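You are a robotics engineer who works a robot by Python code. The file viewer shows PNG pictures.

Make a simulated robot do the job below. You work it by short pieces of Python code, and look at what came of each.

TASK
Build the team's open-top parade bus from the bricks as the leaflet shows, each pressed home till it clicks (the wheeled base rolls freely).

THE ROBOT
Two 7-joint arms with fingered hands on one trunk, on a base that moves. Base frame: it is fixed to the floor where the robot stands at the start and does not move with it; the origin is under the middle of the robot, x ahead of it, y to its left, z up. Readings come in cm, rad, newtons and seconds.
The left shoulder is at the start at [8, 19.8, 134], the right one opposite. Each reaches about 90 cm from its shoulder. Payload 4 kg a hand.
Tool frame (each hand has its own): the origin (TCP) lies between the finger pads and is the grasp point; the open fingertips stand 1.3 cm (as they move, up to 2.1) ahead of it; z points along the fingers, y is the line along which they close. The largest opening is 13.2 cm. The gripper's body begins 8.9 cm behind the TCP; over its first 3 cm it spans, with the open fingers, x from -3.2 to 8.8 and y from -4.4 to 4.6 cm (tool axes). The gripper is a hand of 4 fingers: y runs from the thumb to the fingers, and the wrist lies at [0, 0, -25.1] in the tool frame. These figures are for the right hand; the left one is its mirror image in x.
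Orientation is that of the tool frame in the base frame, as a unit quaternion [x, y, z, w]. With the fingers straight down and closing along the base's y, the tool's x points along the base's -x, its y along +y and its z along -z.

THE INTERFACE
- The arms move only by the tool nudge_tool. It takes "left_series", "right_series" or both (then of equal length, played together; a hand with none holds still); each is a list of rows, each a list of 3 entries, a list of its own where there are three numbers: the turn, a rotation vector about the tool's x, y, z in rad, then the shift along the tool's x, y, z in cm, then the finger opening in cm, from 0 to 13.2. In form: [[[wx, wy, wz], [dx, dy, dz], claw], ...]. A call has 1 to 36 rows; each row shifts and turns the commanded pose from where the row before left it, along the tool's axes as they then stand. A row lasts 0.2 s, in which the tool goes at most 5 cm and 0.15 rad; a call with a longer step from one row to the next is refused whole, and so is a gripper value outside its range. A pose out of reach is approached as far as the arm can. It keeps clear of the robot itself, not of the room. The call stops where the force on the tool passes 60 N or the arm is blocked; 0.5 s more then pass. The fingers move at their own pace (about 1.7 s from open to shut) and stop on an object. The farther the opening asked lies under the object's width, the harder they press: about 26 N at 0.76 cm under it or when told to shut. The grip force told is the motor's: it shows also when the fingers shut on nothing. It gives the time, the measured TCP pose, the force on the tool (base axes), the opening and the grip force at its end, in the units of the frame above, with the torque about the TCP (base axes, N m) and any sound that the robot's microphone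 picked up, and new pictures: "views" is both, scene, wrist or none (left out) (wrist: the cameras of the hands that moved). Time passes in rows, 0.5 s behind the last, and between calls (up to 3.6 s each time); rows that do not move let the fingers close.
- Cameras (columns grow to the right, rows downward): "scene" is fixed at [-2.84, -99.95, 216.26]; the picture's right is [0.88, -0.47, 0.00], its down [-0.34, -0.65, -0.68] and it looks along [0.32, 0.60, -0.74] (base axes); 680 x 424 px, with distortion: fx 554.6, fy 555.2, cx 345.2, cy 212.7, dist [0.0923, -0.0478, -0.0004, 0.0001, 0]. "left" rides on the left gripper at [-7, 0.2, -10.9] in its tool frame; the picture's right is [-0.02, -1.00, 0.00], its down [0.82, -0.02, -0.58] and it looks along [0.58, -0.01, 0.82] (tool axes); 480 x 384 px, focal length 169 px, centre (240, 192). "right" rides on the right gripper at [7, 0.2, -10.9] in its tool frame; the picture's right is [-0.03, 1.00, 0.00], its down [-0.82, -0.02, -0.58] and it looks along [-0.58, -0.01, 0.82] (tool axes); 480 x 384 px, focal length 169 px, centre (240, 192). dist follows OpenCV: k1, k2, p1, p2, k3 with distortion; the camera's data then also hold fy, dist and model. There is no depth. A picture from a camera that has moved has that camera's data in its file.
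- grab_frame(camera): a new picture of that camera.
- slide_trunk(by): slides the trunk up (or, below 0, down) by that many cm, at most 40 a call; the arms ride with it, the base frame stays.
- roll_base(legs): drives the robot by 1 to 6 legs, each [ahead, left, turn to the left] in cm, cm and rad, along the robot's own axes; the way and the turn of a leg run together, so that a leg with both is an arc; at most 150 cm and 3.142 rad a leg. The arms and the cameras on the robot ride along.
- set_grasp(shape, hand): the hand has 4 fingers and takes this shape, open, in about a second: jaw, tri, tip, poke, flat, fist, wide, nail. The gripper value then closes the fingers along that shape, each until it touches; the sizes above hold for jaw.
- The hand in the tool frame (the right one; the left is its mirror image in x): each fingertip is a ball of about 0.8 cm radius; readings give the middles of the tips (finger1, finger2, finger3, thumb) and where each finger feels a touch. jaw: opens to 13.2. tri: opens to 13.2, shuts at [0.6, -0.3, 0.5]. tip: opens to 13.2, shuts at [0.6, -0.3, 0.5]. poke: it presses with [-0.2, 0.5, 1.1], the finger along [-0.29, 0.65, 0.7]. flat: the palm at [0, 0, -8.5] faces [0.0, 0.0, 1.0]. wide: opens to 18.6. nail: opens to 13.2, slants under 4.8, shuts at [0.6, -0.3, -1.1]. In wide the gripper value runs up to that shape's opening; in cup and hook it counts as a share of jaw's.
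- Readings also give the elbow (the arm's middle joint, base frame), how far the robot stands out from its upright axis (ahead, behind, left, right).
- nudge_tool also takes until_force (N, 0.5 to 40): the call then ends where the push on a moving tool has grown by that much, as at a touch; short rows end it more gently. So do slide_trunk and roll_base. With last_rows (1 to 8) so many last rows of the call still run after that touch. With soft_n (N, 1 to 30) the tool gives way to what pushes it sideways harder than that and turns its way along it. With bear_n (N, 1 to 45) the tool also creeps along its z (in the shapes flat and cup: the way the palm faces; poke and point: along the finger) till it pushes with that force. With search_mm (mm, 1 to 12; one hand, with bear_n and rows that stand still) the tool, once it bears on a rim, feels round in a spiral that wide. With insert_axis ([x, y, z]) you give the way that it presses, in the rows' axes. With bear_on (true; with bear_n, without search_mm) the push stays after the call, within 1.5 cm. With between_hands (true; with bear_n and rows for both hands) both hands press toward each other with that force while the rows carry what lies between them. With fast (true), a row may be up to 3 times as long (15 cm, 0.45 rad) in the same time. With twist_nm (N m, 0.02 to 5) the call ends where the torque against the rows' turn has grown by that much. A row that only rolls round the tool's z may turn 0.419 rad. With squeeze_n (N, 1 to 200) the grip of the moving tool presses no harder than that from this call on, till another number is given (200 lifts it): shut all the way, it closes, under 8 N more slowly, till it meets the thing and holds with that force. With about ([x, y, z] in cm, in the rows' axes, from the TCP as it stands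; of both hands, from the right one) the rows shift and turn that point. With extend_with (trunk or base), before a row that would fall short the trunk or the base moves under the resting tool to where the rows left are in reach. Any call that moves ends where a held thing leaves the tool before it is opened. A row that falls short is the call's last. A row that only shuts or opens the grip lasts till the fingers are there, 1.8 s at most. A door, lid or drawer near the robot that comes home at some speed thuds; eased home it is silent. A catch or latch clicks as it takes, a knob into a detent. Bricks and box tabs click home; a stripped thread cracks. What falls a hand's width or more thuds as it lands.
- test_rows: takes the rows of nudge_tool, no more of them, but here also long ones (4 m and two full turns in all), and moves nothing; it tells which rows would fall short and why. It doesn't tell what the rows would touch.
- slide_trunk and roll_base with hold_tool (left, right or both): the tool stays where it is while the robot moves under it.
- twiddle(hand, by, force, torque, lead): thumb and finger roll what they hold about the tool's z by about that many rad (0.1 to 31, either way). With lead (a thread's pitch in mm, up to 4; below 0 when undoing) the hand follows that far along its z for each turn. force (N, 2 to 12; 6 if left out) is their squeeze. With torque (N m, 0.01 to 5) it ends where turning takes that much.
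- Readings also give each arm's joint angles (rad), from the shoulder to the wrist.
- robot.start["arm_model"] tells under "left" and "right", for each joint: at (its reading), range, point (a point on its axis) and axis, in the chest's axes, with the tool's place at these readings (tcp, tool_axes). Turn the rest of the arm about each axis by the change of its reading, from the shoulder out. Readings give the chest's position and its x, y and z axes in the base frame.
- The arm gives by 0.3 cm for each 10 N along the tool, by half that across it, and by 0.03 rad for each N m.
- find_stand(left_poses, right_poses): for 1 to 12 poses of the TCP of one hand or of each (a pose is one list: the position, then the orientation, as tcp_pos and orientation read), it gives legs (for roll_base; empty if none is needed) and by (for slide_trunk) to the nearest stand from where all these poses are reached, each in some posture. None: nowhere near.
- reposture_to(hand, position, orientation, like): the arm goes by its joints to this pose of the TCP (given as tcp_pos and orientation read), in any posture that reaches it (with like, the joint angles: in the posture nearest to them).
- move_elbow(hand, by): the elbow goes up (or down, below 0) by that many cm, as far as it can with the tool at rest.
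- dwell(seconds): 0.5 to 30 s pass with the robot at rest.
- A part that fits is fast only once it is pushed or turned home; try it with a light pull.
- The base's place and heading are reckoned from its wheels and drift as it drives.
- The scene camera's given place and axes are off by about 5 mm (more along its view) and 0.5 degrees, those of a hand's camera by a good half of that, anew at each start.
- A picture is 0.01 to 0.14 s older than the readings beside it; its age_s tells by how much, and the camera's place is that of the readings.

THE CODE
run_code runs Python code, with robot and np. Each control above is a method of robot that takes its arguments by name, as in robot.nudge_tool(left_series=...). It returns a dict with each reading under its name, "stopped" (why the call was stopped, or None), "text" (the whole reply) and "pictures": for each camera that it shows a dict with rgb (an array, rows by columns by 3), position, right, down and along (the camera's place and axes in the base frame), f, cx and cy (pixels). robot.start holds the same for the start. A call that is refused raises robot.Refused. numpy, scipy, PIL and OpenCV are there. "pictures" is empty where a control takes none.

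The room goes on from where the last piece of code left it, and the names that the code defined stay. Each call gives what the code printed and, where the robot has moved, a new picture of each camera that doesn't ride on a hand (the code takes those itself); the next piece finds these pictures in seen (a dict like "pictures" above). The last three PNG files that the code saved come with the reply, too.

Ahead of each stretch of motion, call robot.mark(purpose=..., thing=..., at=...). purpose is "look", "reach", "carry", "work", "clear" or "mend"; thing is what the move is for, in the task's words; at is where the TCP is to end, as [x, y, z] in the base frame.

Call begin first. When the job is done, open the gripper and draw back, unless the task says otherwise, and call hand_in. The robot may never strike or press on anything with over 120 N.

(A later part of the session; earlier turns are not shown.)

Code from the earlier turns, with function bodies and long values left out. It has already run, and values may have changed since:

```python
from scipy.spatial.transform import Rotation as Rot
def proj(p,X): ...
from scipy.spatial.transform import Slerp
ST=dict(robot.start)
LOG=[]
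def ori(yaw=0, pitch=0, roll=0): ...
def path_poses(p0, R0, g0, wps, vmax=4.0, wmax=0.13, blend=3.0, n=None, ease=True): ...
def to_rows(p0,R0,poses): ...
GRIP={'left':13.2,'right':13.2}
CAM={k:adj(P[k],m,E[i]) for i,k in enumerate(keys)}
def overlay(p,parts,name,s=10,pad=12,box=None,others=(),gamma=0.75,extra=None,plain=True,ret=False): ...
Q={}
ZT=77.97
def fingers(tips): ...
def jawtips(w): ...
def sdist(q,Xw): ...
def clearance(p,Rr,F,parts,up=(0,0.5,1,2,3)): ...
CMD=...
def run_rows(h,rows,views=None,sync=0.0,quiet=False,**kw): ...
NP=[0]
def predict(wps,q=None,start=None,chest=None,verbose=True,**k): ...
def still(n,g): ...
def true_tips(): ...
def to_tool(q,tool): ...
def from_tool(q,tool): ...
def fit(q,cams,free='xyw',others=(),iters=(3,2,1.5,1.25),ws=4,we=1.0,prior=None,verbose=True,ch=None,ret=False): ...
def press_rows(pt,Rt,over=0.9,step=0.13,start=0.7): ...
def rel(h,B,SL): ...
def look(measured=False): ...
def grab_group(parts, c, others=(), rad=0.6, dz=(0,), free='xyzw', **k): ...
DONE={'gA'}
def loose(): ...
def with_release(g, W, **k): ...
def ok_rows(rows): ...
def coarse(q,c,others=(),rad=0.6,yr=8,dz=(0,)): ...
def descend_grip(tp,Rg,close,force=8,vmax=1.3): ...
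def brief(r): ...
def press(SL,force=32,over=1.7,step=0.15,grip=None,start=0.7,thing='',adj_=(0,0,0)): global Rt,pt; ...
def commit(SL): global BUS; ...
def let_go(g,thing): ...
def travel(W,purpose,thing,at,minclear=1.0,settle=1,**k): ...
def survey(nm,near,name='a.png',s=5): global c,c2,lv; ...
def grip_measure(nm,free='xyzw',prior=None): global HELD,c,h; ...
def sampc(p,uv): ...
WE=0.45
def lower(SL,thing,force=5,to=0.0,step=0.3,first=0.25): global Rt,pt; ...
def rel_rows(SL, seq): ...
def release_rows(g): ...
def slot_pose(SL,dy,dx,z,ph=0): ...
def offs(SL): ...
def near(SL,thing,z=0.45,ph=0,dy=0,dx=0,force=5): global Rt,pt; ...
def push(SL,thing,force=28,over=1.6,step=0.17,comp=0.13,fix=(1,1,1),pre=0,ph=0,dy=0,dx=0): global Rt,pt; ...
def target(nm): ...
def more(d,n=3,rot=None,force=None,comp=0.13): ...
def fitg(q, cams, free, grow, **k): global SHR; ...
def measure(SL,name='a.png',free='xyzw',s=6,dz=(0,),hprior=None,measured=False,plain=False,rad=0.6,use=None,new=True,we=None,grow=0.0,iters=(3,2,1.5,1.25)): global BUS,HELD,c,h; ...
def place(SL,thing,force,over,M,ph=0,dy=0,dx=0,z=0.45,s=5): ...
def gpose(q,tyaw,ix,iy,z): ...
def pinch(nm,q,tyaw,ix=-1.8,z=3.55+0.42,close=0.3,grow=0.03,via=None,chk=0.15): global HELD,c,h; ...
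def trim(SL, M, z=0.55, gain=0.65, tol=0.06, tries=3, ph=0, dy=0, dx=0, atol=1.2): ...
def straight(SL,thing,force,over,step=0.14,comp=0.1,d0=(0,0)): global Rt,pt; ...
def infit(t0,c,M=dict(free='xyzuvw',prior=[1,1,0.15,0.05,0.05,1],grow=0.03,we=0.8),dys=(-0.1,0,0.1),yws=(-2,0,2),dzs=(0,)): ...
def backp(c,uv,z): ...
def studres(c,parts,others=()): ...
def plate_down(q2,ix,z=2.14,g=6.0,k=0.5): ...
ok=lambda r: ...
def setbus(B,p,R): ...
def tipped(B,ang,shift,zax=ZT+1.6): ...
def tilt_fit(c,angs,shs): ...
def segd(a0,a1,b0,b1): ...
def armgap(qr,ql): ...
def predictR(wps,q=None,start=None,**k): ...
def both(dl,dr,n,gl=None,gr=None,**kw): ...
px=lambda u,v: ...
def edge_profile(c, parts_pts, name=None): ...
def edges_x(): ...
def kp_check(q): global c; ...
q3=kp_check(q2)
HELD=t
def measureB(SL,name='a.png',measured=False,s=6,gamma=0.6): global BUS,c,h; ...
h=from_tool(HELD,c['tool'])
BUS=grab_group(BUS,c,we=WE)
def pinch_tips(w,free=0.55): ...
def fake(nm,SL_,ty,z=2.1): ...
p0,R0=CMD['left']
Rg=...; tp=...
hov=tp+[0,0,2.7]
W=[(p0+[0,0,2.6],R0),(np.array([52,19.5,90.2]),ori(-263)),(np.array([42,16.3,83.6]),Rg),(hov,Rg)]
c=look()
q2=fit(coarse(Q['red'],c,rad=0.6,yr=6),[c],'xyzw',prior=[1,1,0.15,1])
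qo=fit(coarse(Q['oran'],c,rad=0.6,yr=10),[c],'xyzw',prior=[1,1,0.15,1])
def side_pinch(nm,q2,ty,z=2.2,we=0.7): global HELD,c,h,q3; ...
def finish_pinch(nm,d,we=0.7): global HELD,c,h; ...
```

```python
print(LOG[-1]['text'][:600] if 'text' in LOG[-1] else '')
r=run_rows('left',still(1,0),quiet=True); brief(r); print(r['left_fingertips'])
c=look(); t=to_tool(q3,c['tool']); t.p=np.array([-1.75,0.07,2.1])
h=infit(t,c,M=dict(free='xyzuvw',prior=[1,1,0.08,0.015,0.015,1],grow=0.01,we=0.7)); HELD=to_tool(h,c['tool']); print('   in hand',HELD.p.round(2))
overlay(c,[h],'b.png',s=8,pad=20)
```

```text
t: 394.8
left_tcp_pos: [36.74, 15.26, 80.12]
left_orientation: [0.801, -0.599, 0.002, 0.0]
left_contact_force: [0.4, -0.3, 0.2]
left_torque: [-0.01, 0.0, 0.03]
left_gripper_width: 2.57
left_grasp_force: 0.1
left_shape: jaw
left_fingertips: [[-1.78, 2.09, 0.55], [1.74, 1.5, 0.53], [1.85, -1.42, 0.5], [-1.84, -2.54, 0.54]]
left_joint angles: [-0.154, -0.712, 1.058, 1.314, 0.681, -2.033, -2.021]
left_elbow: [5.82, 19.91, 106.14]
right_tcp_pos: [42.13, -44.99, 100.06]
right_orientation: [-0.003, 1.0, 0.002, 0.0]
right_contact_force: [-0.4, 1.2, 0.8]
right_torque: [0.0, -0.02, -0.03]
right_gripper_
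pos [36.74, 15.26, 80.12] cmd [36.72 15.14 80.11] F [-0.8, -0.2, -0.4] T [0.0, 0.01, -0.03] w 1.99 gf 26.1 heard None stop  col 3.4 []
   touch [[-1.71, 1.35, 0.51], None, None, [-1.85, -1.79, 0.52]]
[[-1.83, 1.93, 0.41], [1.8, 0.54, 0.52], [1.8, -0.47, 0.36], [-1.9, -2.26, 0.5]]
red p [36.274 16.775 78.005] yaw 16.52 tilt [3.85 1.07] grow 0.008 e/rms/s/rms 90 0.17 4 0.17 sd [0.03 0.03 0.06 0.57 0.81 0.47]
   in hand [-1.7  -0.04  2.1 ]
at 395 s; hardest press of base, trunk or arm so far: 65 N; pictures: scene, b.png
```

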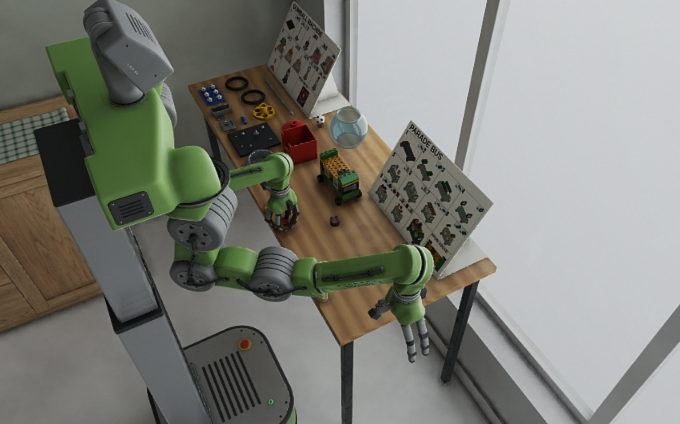

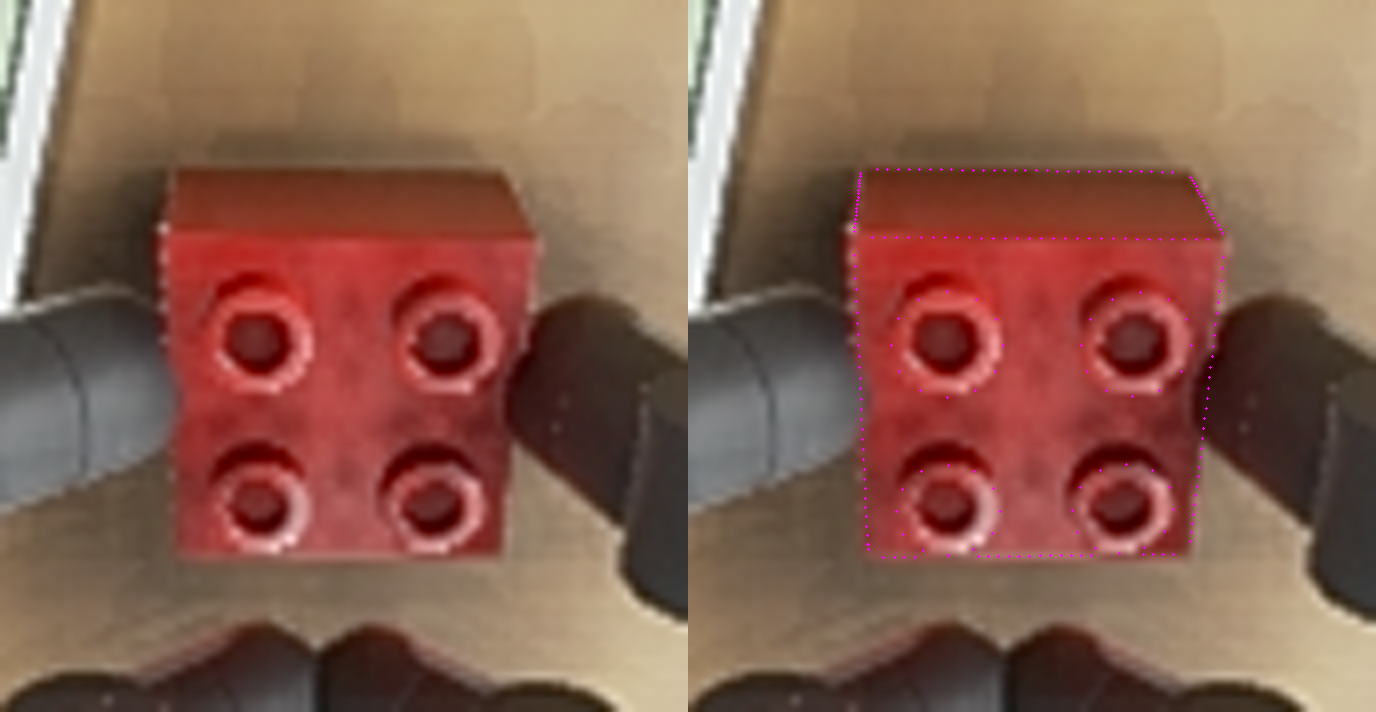

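```python
SL=(2,1,6.4,-90)
pt,Rt=slot_pose(SL,-0.45,0,0); print(pt,(Rt*ori(-268).inv()).as_rotvec(degrees=True))
print('closed',clearance(*slot_pose(SL,0,0,0),fingers(ST['left_fingertips']),BUS,up=(-0.15,0,0.5,1,2)))
p0,R0=CMD['left']
W=[(p0+[0.6,0.2,1.8],R0),(np.array([43,18,83.8]),R0),(np.array([52,23,93]),Rt),(pt+[0,0,4.2],Rt),(pt+[0,0,1.3],Rt)]
for pp,Rr,_ in path_poses(p0,R0,5,W,vmax=3.2,blend=1.8)[5:]:
    hh=from_tool(HELD,(pp,Rr)); K=hh.W([[a,b,0] for a in(-1.6,0,1.6) for b in(-1.6,0,1.6)]); print(pp.round(1),min(clearance(pp,Rr,fingers(ST['left_fingertips']),BUS,up=(0,)).values(),default=9),round(min(sdist(b,K).min() for b in BUS),2))
r=travel(W,'carry','red 2x2 brick',pt,vmax=3.2,settle=0,minclear=1.8)
WB=dict(free='xyzuvw',hprior=[1,1,0.04,0.015,0.03,1],grow=0.01,we=0.6)
measure(SL,'a.png',**WB)
```

```text
[59.05629321 26.51705532 89.58491869] [ 0.05977365 -4.0028668  -0.01983522]
closed {'p6': 0.14, 'p4': 0.33, 'l4': 0.58, 'wD': 0.9}
[47.3 20.4 88.2] 5.83 8.85
[49.2 21.5 90.2] 5.19 6.86
[51.2 22.5 92.1] 4.8 5.45
[53.5 23.7 93.2] 4.61 4.24
[56.1 25.1 93.5] 4.01 2.67
[58.5 26.2 93.5] 3.36 1.88
[59.1 26.5 91.9] 1.98 0.61
[59.1 26.5 90.9] 1.36 0.45
q [ 0.14  0.18  0.87  0.78  0.78 -2.19 -2.47] min column clearance 2.1 err 0.000 max dq 0.14
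pos [59.25, 26.6, 91.55] cmd [59.25 26.6  91.55] F [0.2, -0.5, 6.9] T [0.29, 0.06, -0.04] w 2.0 gf 26.0 heard None stop  col 14.0 []
   touch [[-1.9, 1.43, 0.46], None, None, [-1.91, -1.72, 0.43]]
red p [59.327 28.643 89.473] yaw 3.83 tilt [  0.23 -14.46] grow 0.005 e/rms/s/rms 56 0.18 4 0.16 sd [0.03 0.04 0.04 1.01 0.84 0.5 ]
   in hand [-2.02 -0.    2.1 ] moved [-0.32  0.04  0.  ]
BUS p [61.047 23.531 80.359] yaw 91.74 tilt [0. 0.] e/rms/s/rms 260 0.35 12 0.14 sd [0.01 0.01 0.02 0.07]
off slot (base axes)  [0.024 0.363 1.754] rot [14.62 -0.05  2.18]
at 399 s; hardest press of base, trunk or arm so far: 65 N; pictures: scene, a.png
```

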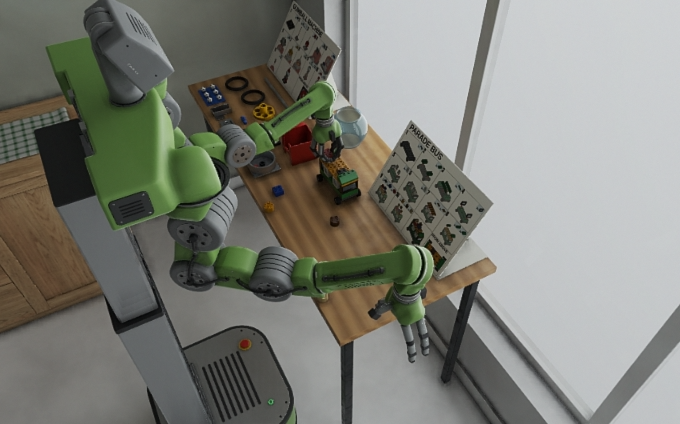

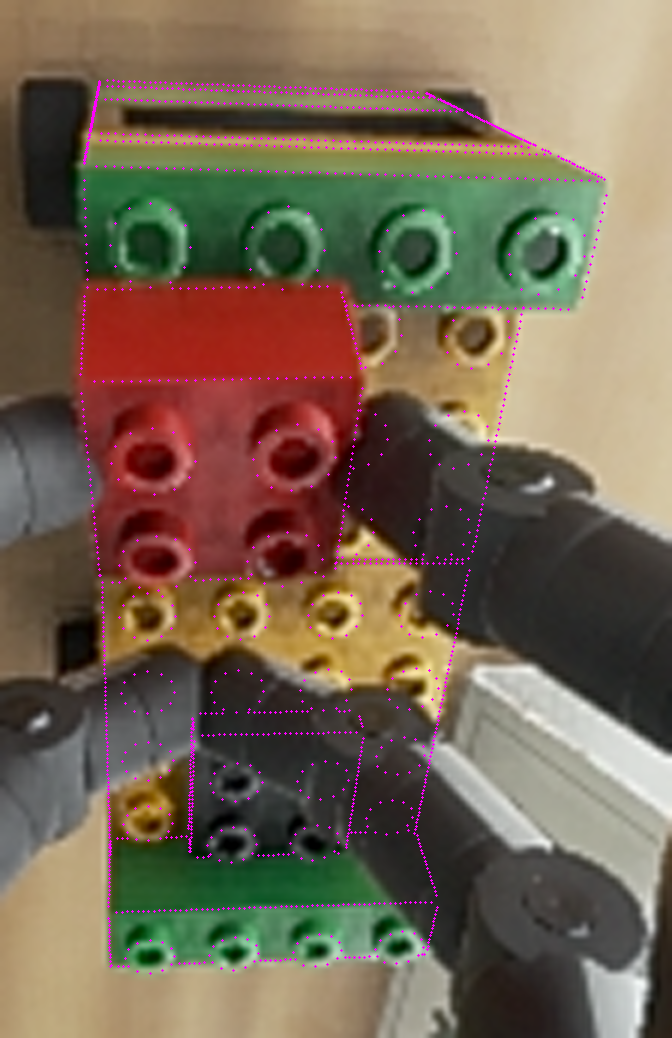

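```python
robot.mark(purpose='mend',thing='red 2x2 brick',at=[59.2,25.6,91.8])
p0,R0=CMD['left']
poses=[(p0+d,R0,0) for d in np.array([[0,0,0.4],[0,-0.3,0.6],[-0.03,-0.8,0.55],[-0.05,-1.0,0.5]])]
r=run_rows('left',to_rows(p0,R0,poses),quiet=True); brief(r)
WB['hprior']=[1,1,0.1,0.1,0.05,1]
measure(SL,'a.png',**WB)
pp,Rr=slot_pose(SL,0,0,0); print(pp,(Rr*ori(-268).inv()).as_rotvec(degrees=True))
print('closed',clearance(pp,Rr,fingers(ST['left_fingertips']),BUS,up=(-0.15,0,0.5,1,2)),'open',clearance(pp,Rr,fingers(jawtips(3.9)),BUS,up=(0,0.5,1,2)))
predict([(pp+[0,-0.4,0.6],Rr)])
```

```text
pos [59.08, 25.6, 91.63] cmd [59.2  25.6  92.05] F [-0.4, -0.6, 0.0] T [0.02, 0.01, 0.02] w 2.0 gf 26.3 heard None stop  col 13.6 []
   touch [[-1.81, 1.41, 0.41], None, None, [-1.88, -1.64, 0.34]]
red p [59.318 27.344 89.993] yaw 2.78 tilt [-1.55 -1.5 ] grow -0.002 e/rms/s/rms 87 0.12 4 0.06 sd [0.04 0.04 0.06 0.56 0.92 0.36]
   in hand [-1.72 -0.03  2.08] moved [ 0.3  -0.03 -0.02]
BUS p [61.123 23.12  80.701] yaw 91.73 tilt [0. 0.] e/rms/s/rms 284 0.41 11 0.15 sd [0.01 0.01 0.02 0.07]
off slot (base axes)  [-0.062 -0.526  1.932] rot [ 1.48 -1.57  1.07]
[59.28623624 26.18139166 90.165155  ] [-0.87638431 -2.71981754 -0.67506835]
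closed {'p6': 0.32, 'p4': 0.42, 'l4': 0.6, 'wD': 1.06} open {'p4': 0.42, 'p6': 0.45, 'l4': 0.7, 'wB': 1.36}
q [ 0.13  0.2   0.88  0.73  0.8  -2.2  -2.46] min column clearance 14.0 err 0.000 max dq 0.02
at 400 s; hardest press of base, trunk or arm so far: 65 N; pictures: scene, a.png
```

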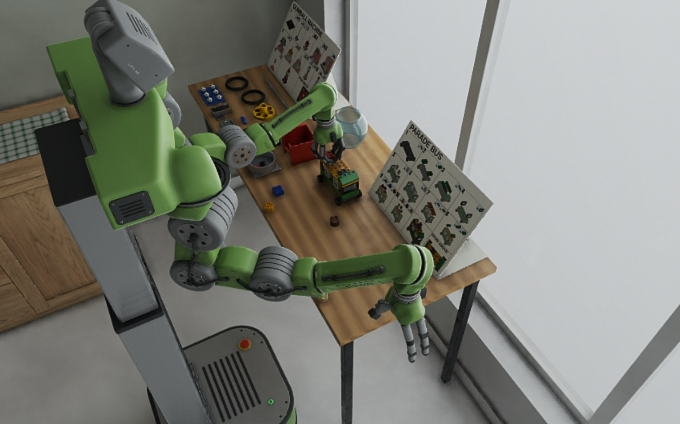

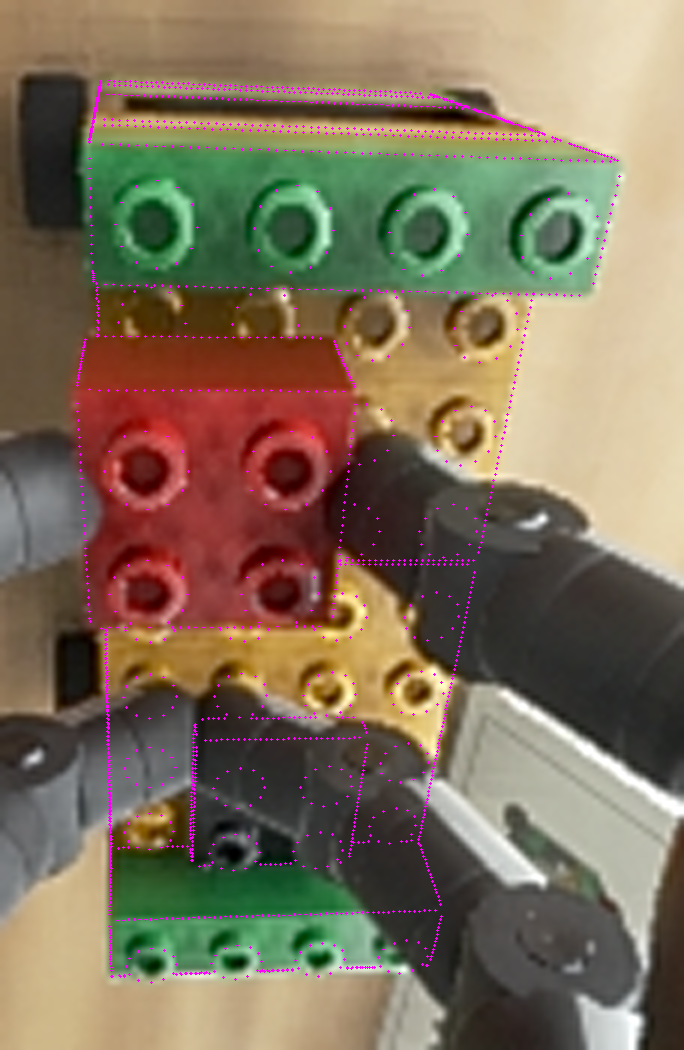

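```python
pt,_=slot_pose(SL,0,0,0)
robot.mark(purpose='carry',thing='red 2x2 brick',at=[float(x) for x in pt])
r=near(SL,'red 2x2 brick',z=0.62,dy=-0.22,dx=-0.02,force=4)
measure(SL,**WB)
print(offs(SL))
```

```text
pos [59.12, 25.91, 90.14] cmd [59.27 25.96 90.79] F [0.0, -0.6, 0.2] T [0.0, 0.01, -0.02] w 1.98 gf 26.2 heard None stop  col 14.5 []
   touch [[-1.78, 1.37, 0.4], None, None, [-1.74, -1.69, 0.44]]
red p [59.371 27.637 88.711] yaw 0.27 tilt [-0.35 -0.13] grow -0.001 e/rms/s/rms 69 0.24 4 0.04 sd [0.04 0.05 0.06 0.76 0.96 0.37]
   in hand [-1.71 -0.04  2.05] moved [ 0.01 -0.01 -0.03]
BUS p [61.167 23.127 80.726] yaw 92.00 tilt [0. 0.] e/rms/s/rms 238 0.38 14 0.21 sd [0.01 0.01 0.01 0.08]
off slot (base axes)  [-0.029 -0.231  0.625] rot [ 0.14 -0.35 -1.73]
(array([-0.02915984, -0.2310927 ,  0.62479819]), array([ 0.13769376, -0.34972411, -1.7277878 ]))
at 402 s; hardest press of base, trunk or arm so far: 65 N; pictures: scene, a.png
```

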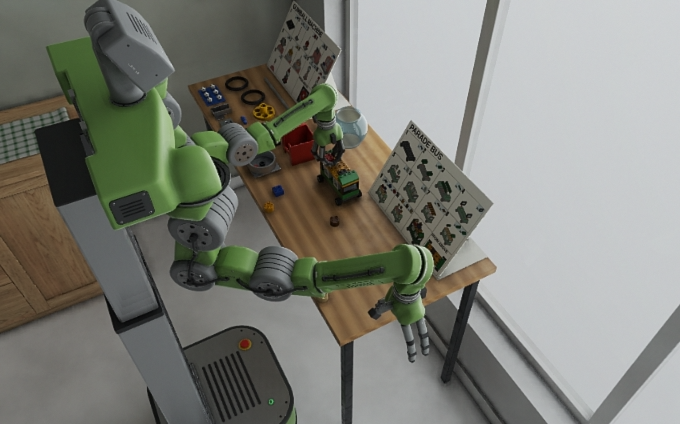

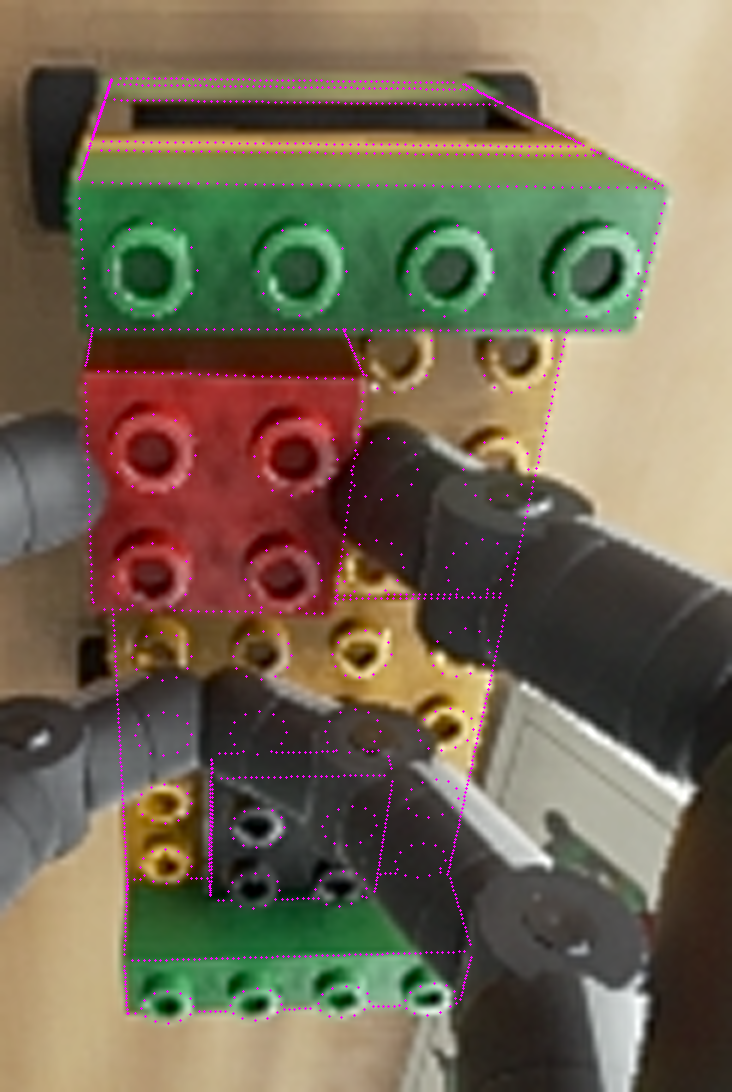

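```python
r=run_rows('left',rel_rows(SL,[(-0.13,-0.02,0.58,0),(-0.02,-0.02,0.55,0)]),quiet=True,until_force=3); brief(r)
measure(SL,**WB)
```

```text
pos [59.31, 26.11, 90.15] cmd [59.35 26.17 90.71] F [0.5, 0.5, -0.4] T [-0.02, 0.02, 0.02] w 1.98 gf 25.9 heard None stop  col 14.6 []
   touch [[-1.81, 1.39, 0.43], None, None, [-1.76, -1.79, 0.45]]
red p [59.376 27.774 88.599] yaw 1.76 tilt [0.38 1.28] grow -0.002 e/rms/s/rms 73 0.2 4 0.05 sd [0.04 0.05 0.06 0.71 1.   0.37]
   in hand [-1.64 -0.03  2.09] moved [0.07 0.01 0.04]
BUS p [61.147 23.226 80.712] yaw 92.09 tilt [0. 0.] e/rms/s/rms 273 0.41 13 0.17 sd [0.01 0.01 0.01 0.06]
off slot (base axes)  [ 0.002 -0.191  0.528] rot [-1.28  0.38 -0.33]
at 402 s; hardest press of base, trunk or arm so far: 65 N; pictures: scene, a.png
```

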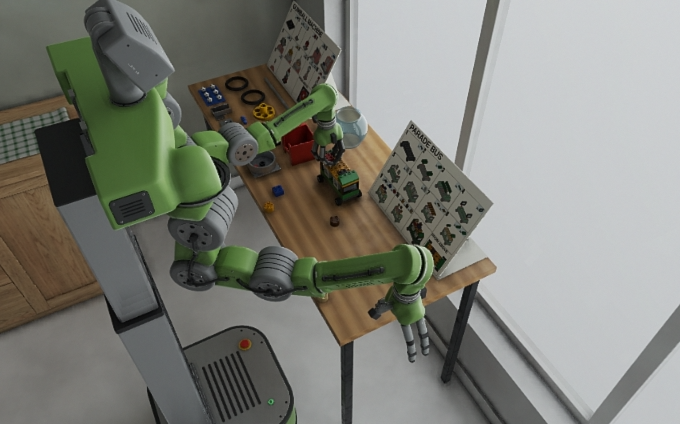

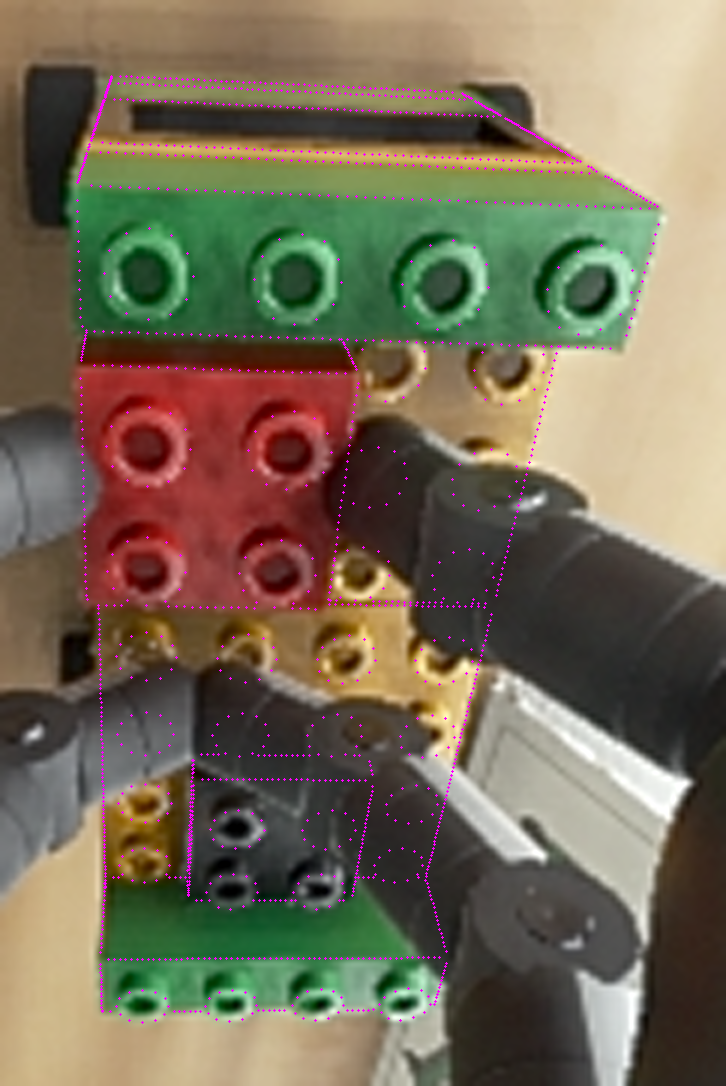

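```python
import cv2
def ortho(c,x0,x1,y0,y1,z,res=0.1):
    X,Y=np.meshgrid(np.arange(x0,x1,res),np.arange(y0,y1,res)); P=np.c_[X.ravel(),Y.ravel(),np.full(X.size,z)]
    U=proj(c,P).reshape(*X.shape,2).astype(np.float32); g=cv2.cvtColor(np.ascontiguousarray(c['rgb']),cv2.COLOR_RGB2GRAY).astype(np.float32)
    return cv2.remap(g,U[...,0],U[...,1],cv2.INTER_CUBIC)
def shift(ca,cb,box,z,res=0.1):
    a=ortho(ca,*box,z,res); b=ortho(cb,*box,z,res); W=np.eye(2,3,dtype=np.float32)
    cc,W=cv2.findTransformECC(a,b,W,cv2.MOTION_TRANSLATION,(cv2.TERM_CRITERIA_EPS|cv2.TERM_CRITERIA_COUNT,100,1e-6),None,3); return (W[:,2]*res).round(3),round(cc,3)
ca,cb=CAM['c%d'%(NP[0]-1)],CAM['c%d'%NP[0]]
print(ca.keys())
from PIL import Image
Image.fromarray(np.hstack([ca['rgb'],cb['rgb']])).resize((1920,768),Image.LANCZOS).save('a.png')
for nm,box,z in [('blue',(38,45,28,35),ZT+1),('table l',(45,52,28,38),ZT),('table r',(67,74,28,38),ZT),('1x4',(57.5,64.5,29.6,31.6),89.05),('redbox',(50,62,38,44),ZT+3)]:
    try: print(nm,shift(ca,cb,box,z))
    except Exception as e: print(nm,'fail',str(e)[:60])
```

```text
dict_keys(['rgb', 'position', 'right', 'down', 'along', 'f', 'cx', 'cy', 'tips', 'sph', 'mask', 'tool', 'given', ('spc', 1.0, 1.0), 'gNone', 'spNone'])
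blue (array([-0.091,  0.049], dtype=float32), 0.961)
table l (array([-0.063, -0.172], dtype=float32), 0.989)
table r (array([ 0.003, -0.033], dtype=float32), 0.963)
1x4 (array([-0.029,  0.103], dtype=float32), 0.972)
redbox fail OpenCV(4.12.0) /io/opencv/modules/video/src/ecc.cpp:574: err
at 402 s; hardest press of base, trunk or arm so far: 65 N; pictures: a.png
```

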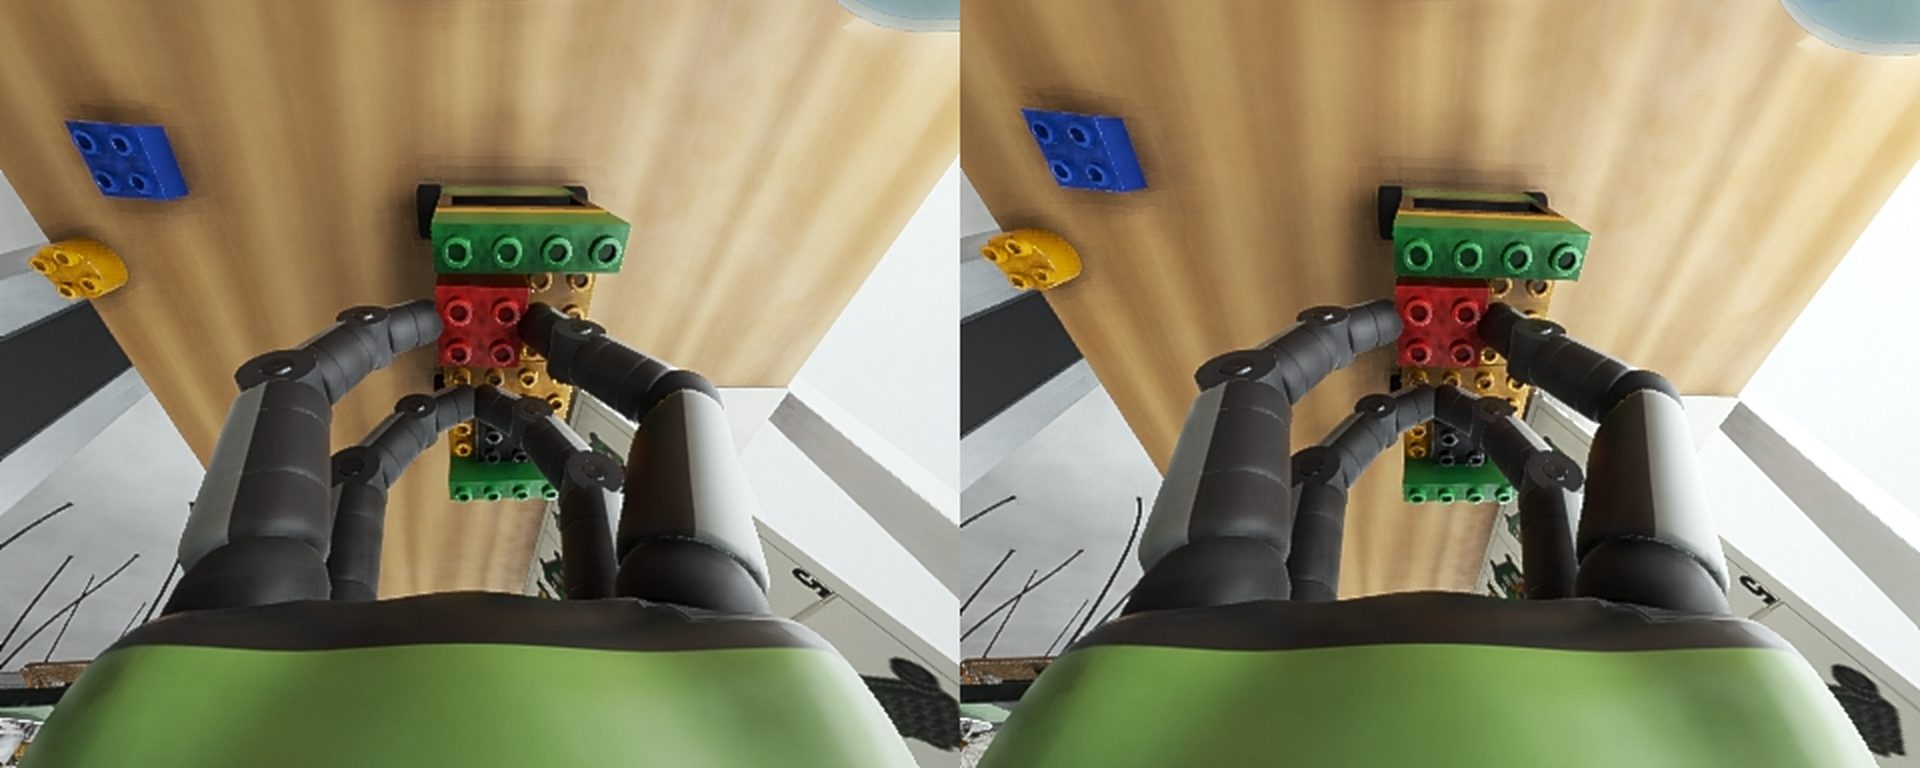

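```python
p0,R0=CMD['left']; ey=BUS[0].R.apply([1,0,0])
r=run_rows('left',to_rows(p0,R0,[(p0+ey*0.08+[-0.005,0,-0.02],R0,0),(p0+ey*0.16+[-0.01,0,-0.04],R0,0)]),quiet=True); brief(r)
measure(SL,**WB)
ca,cb=CAM['c%d'%(NP[0]-1)],CAM['c%d'%NP[0]]
for nm,box,z in [('blue',(38,45,28,35),ZT+1),('1x4',(57.5,64.5,29.6,31.6),89.05)]: print(nm,shift(ca,cb,box,z))
```

```text
pos [59.12, 26.23, 90.18] cmd [59.33 26.33 90.67] F [-0.8, 0.1, -0.3] T [-0.01, -0.03, 0.0] w 1.98 gf 26.5 heard None stop  col 14.6 []
   touch [[-1.79, 1.44, 0.36], None, None, [-1.81, -1.72, 0.39]]
red p [59.386 27.919 88.534] yaw 1.84 tilt [-0.19  1.35] grow 0.003 e/rms/s/rms 74 0.2 4 0.04 sd [0.05 0.04 0.06 0.65 1.08 0.39]
   in hand [-1.62 -0.05  2.11] moved [ 0.02 -0.02  0.03]
BUS p [61.184 23.206 80.579] yaw 92.11 tilt [0. 0.] e/rms/s/rms 246 0.41 13 0.21 sd [0.01 0.01 0.02 0.07]
off slot (base axes)  [-0.023 -0.026  0.594] rot [-1.35 -0.2  -0.27]
blue (array([ 0.113, -0.013], dtype=float32), 0.989)
1x4 (array([0.01 , 0.003], dtype=float32), 0.973)
at 403 s; hardest press of base, trunk or arm so far: 65 N; pictures: scene, a.png
```

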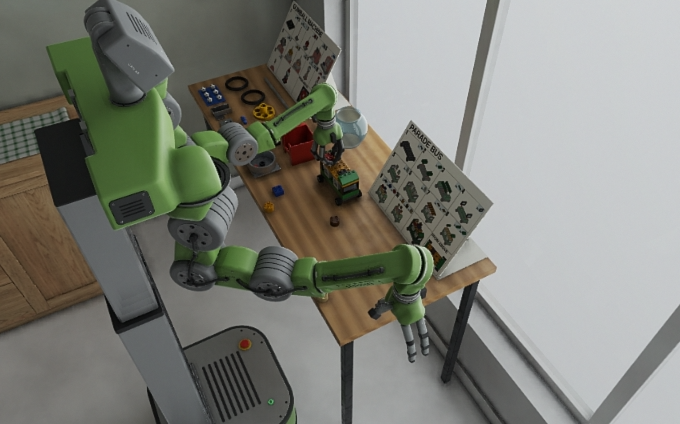

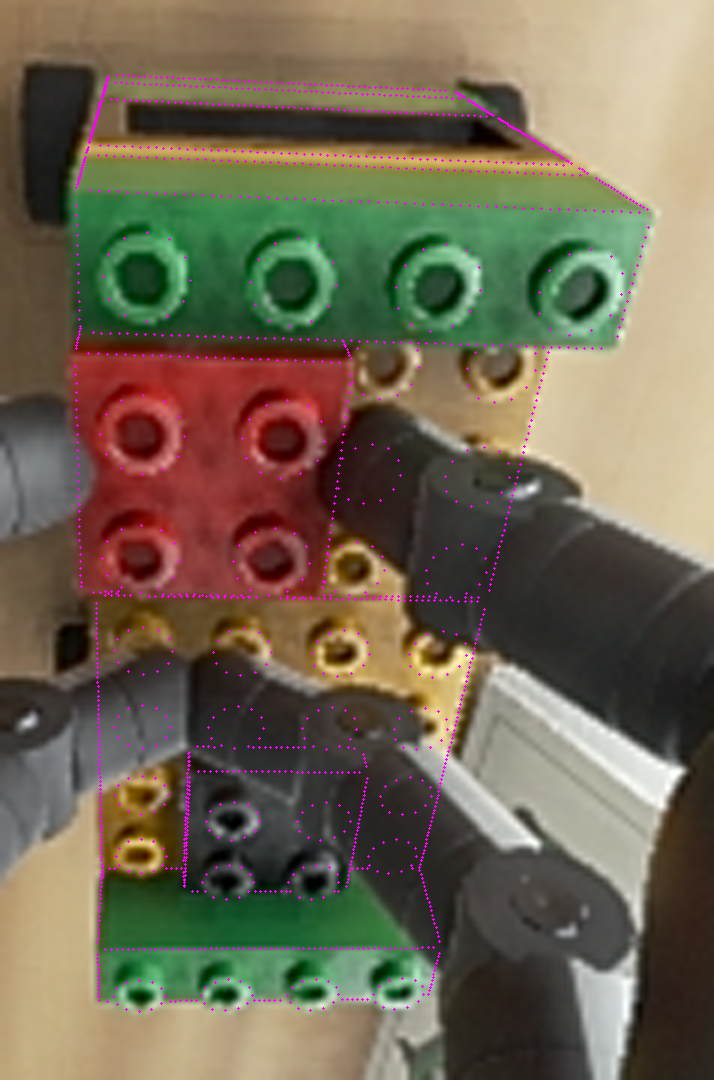

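```python
r=straight(SL,'red 2x2 brick',force=22,over=1.3,step=0.15,comp=0.24)
measure(SL,measured=True,**WB)
```

```text
seat z 90.04
pos [59.24, 26.37, 89.62] cmd [59.24 26.37 89.62] F [-1.3, 0.1, 2.6] T [0.05, 0.09, 0.01] w 2.03 gf 25.7 heard click stop stopped in row 13 (left hand): the force on the tool changed by as muc col 14.6 []
   touch [[-1.82, 1.39, 0.4], None, None, [-1.81, -1.76, 0.39]]
red p [59.321 27.881 87.507] yaw 1.95 tilt [-0.42  2.55] grow 0.017 e/rms/s/rms 64 0.28 4 0.07 sd [0.05 0.05 0.06 0.82 1.29 0.56]
   in hand [-1.54 -0.06  2.09] moved [ 0.08 -0.01 -0.02]
BUS p [61.039 23.287 80.242] yaw 91.73 tilt [0. 0.] e/rms/s/rms 305 0.39 14 0.13 sd [0.01 0.01 0.01 0.05]
off slot (base axes)  [ 0.026 -0.156 -0.096] rot [-2.55 -0.41  0.21]
at 406 s; hardest press of base, trunk or arm so far: 65 N; pictures: scene, a.png
```

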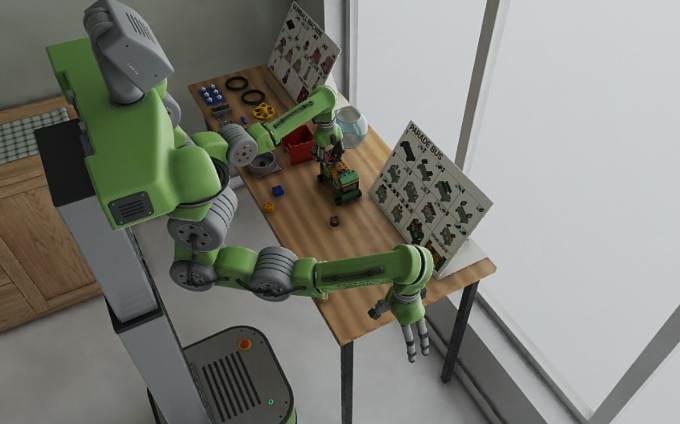

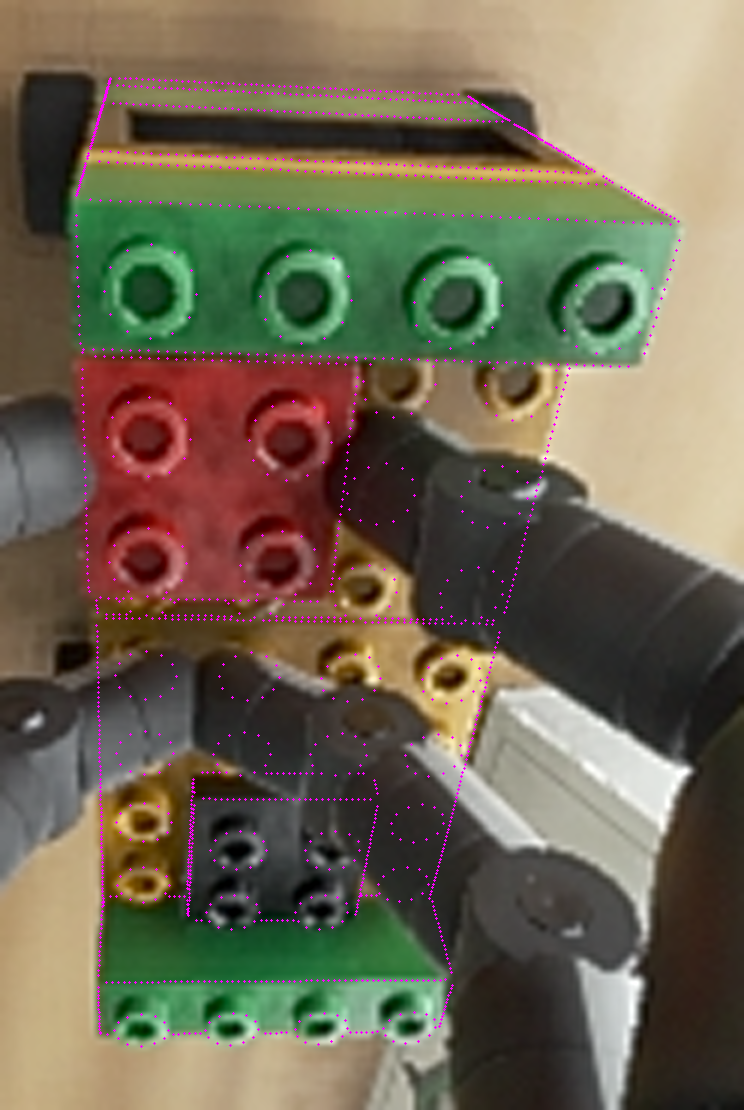

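```python
import linecache
ks=[k for k in linecache.cache.keys() if not k.startswith('/')]
print(len(ks),ks[-5:])
```

```text
187 ['code182', 'code183', 'code184', 'code185', 'code186']
at 406 s; hardest press of base, trunk or arm so far: 65 N; pictures: none, as the robot has not moved
```

```python
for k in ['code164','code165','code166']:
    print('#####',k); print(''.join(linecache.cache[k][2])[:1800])
p0,R0=CMD['left']
for ty in (Q['blue'].yaw-270,Q['blue'].yaw-360):
    tp,Rg=gpose(Q['blue'],ty,-1.82,0.04,2.2); print('ty',ty,tp,clearance(tp,Rg,fingers(jawtips(4.4)),loose()))
    W=[(p0+[0,0,2.8],R0),(np.array([51,29.5,90]),Slerp([0,1],Rot.concatenate([R0,Rg]))(0.5)),(tp+[0.5,0,5],Rg),(tp+[0,0,2.7],Rg),(tp,Rg)]; q_,mn=predict(W)
    tb,pp,Rp=fake('blue',(4,3,6.4,0),-178)
    W=[(tp+[0.5,0.2,4],Rg),(np.array([52,27,93]),ori(-180)),(pp+[0,0,4],Rp),(pp,Rp)]; predict(W,q=q_,start=(tp,Rg))
print(ST['left_joint angles'],[j['range'] for j in robot.start['arm_model']['left']['joints']] if 'joints' in robot.start['arm_model']['left'] else robot.start['arm_model']['left'])
```

```text
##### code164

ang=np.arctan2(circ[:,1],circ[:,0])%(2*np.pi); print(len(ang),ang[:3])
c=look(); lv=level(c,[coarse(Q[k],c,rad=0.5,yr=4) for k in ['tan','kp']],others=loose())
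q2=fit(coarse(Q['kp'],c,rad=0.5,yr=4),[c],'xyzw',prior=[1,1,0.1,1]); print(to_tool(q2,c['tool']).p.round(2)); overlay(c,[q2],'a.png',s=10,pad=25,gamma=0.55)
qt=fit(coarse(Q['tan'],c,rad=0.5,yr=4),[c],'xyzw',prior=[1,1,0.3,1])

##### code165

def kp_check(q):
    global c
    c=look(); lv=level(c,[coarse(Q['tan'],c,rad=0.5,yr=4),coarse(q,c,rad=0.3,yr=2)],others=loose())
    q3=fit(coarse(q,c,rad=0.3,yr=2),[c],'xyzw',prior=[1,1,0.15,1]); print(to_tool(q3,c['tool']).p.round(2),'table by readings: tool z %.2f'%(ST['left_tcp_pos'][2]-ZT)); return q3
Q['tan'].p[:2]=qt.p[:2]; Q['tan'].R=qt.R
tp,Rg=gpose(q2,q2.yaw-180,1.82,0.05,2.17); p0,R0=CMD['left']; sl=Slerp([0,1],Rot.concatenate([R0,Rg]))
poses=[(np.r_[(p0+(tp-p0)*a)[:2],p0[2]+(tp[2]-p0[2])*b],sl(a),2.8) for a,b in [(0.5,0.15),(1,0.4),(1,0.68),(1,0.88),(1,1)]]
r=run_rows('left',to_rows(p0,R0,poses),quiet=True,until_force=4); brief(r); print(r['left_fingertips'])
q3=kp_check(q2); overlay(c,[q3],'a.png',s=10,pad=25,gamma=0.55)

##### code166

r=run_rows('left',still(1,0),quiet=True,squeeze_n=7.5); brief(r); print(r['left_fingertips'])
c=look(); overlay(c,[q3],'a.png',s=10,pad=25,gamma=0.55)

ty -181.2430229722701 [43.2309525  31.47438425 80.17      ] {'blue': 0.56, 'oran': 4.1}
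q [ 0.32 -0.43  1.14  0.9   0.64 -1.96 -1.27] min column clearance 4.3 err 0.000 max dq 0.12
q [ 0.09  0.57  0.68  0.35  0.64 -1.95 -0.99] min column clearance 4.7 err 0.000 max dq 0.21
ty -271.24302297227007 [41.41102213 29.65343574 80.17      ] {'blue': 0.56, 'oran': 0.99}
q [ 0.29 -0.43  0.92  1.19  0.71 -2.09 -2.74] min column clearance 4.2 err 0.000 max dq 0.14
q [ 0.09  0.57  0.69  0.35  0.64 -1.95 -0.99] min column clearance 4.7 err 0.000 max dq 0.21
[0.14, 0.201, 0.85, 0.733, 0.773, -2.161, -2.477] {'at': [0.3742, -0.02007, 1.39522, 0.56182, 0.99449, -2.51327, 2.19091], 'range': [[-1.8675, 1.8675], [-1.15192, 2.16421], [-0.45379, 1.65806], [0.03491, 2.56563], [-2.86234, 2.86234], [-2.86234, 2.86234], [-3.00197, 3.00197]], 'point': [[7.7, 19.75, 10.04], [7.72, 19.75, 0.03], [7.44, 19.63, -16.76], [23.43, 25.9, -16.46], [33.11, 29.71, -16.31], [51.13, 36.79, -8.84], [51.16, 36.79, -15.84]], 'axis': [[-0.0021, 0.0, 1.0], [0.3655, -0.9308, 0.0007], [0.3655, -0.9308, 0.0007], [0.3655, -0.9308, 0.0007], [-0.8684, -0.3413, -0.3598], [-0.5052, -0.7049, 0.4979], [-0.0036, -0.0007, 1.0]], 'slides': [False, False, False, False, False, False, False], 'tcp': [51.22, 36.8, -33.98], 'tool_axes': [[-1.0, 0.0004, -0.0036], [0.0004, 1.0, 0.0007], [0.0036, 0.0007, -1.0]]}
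at 406 s; hardest press of base, trunk or arm so far: 65 N; pictures: none, as the robot has not moved
```

```python
commit(SL)
robot.mark(purpose='clear',thing='red 2x2 brick',at=[59.24,26.37,92.4])
r=run_rows('left',still(1,3.9),quiet=True,squeeze_n=200); brief(r)
c=look(True); BUS=grab_group(BUS,c,we=WE); studres(c,BUS[-1:]); overlay(c,BUS[-4:],'b.png',s=6,gamma=0.7)
p0,R0=CMD['left']; ty=Q['blue'].yaw-270
tp,Rg=gpose(Q['blue'],ty,-1.82,0.04,2.2)
W=[(p0+[0,0,3.0],R0),(np.array([51,29.5,91]),Slerp([0,1],Rot.concatenate([R0,Rg]))(0.55)),(tp+[0.4,0,6],Rg),(tp+[0,0,2.7],Rg)]
for pp,Rr,_ in path_poses(p0,R0,5,W,vmax=3.0,blend=2.0): print(pp.round(1),round((Rr*ori(-268).inv()).as_rotvec(degrees=True)[2]),clearance(pp,Rr,fingers(jawtips(4.4)),BUS+loose(),up=(0,)))
```

```text
pos [59.27, 26.36, 89.63] cmd [59.24 26.37 89.62] F [0.8, -0.1, 1.0] T [0.01, -0.01, 0.01] w 3.9 gf 0.1 heard None stop  col 14.6 []
BUS p [61.045 23.272 80.234] yaw 91.71 tilt [0. 0.] e/rms/s/rms 386 0.39 24 0.16 sd [0.   0.01 0.01 0.05]
  red i 2.5 j 0.5 dx,dy [ 0.008 -0.012] w 0.98
  red i 1.5 j 0.5 dx,dy [ 0.008 -0.004] w 0.97
  red i 2.5 j 1.5 dx,dy [ 0.004 -0.008] w 0.97
  red i 1.5 j 1.5 dx,dy [ 0.004 -0.008] w 0.97
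[59.2 26.4 90.6] 1 {'red': 0.62, 'l4': 0.73, 'p4': 1.32, 'p6': 1.4}
[58.7 26.6 92.2] 1 {'red': 1.3, 'l4': 1.51, 'p4': 2.88, 'p6': 2.97}
[57.9 26.9 92.3] 9 {'red': 1.07, 'l4': 1.26, 'p4': 2.99, 'p6': 3.25}
[56.7 27.3 92.1] 16 {'l4': 0.86, 'red': 0.93, 'p4': 2.77, 'p6': 3.36}
[55.4 27.8 91.9] 23 {'red': 0.66, 'l4': 0.71, 'p4': 2.56, 'kA': 3.19}
[54.2 28.3 91.6] 30 {'red': 0.48, 'l4': 1.25, 'p4': 2.35, 'wD': 3.08}
[52.9 28.8 91.4] 37 {'red': 1.08, 'l4': 1.1, 'p4': 2.51, 'kA': 3.16}
[51.7 29.2 91.1] 44 {'l4': 1.96, 'red': 2.04, 'p4': 3.04, 'kA': 3.49}
[50.4 29.6 90.5] 51 {'l4': 3.09, 'red': 3.48, 'p4': 3.85, 'kA': 4.22}
[49.  30.  89.7] 59 {'l4': 4.58, 'p4': 5.0, 'red': 5.16, 'kA': 5.2}
[47.6 30.4 88.8] 66 {'l4': 6.3, 'p4': 6.5, 'kA': 6.59, 'red': 6.97}
[46.3 30.8 87.9] 73 {'blue': 6.55, 'l4': 8.21, 'p4': 8.22, 'kA': 8.24}
[44.9 31.1 87. ] 80 {'blue': 5.56, 'oran': 8.26, 'kA': 10.01, 'l4': 10.06}
[43.9 31.4 85.9] 87 {'blue': 4.5, 'oran': 7.06, 'red': 11.21, 'wD': 11.25}
[43.4 31.5 83.9] 87 {'blue': 2.66, 'oran': 5.49}
[43.2 31.5 82.9] 87 {'blue': 1.88, 'oran': 4.91}
at 409 s; hardest press of base, trunk or arm so far: 65 N; pictures: scene, b.png
```

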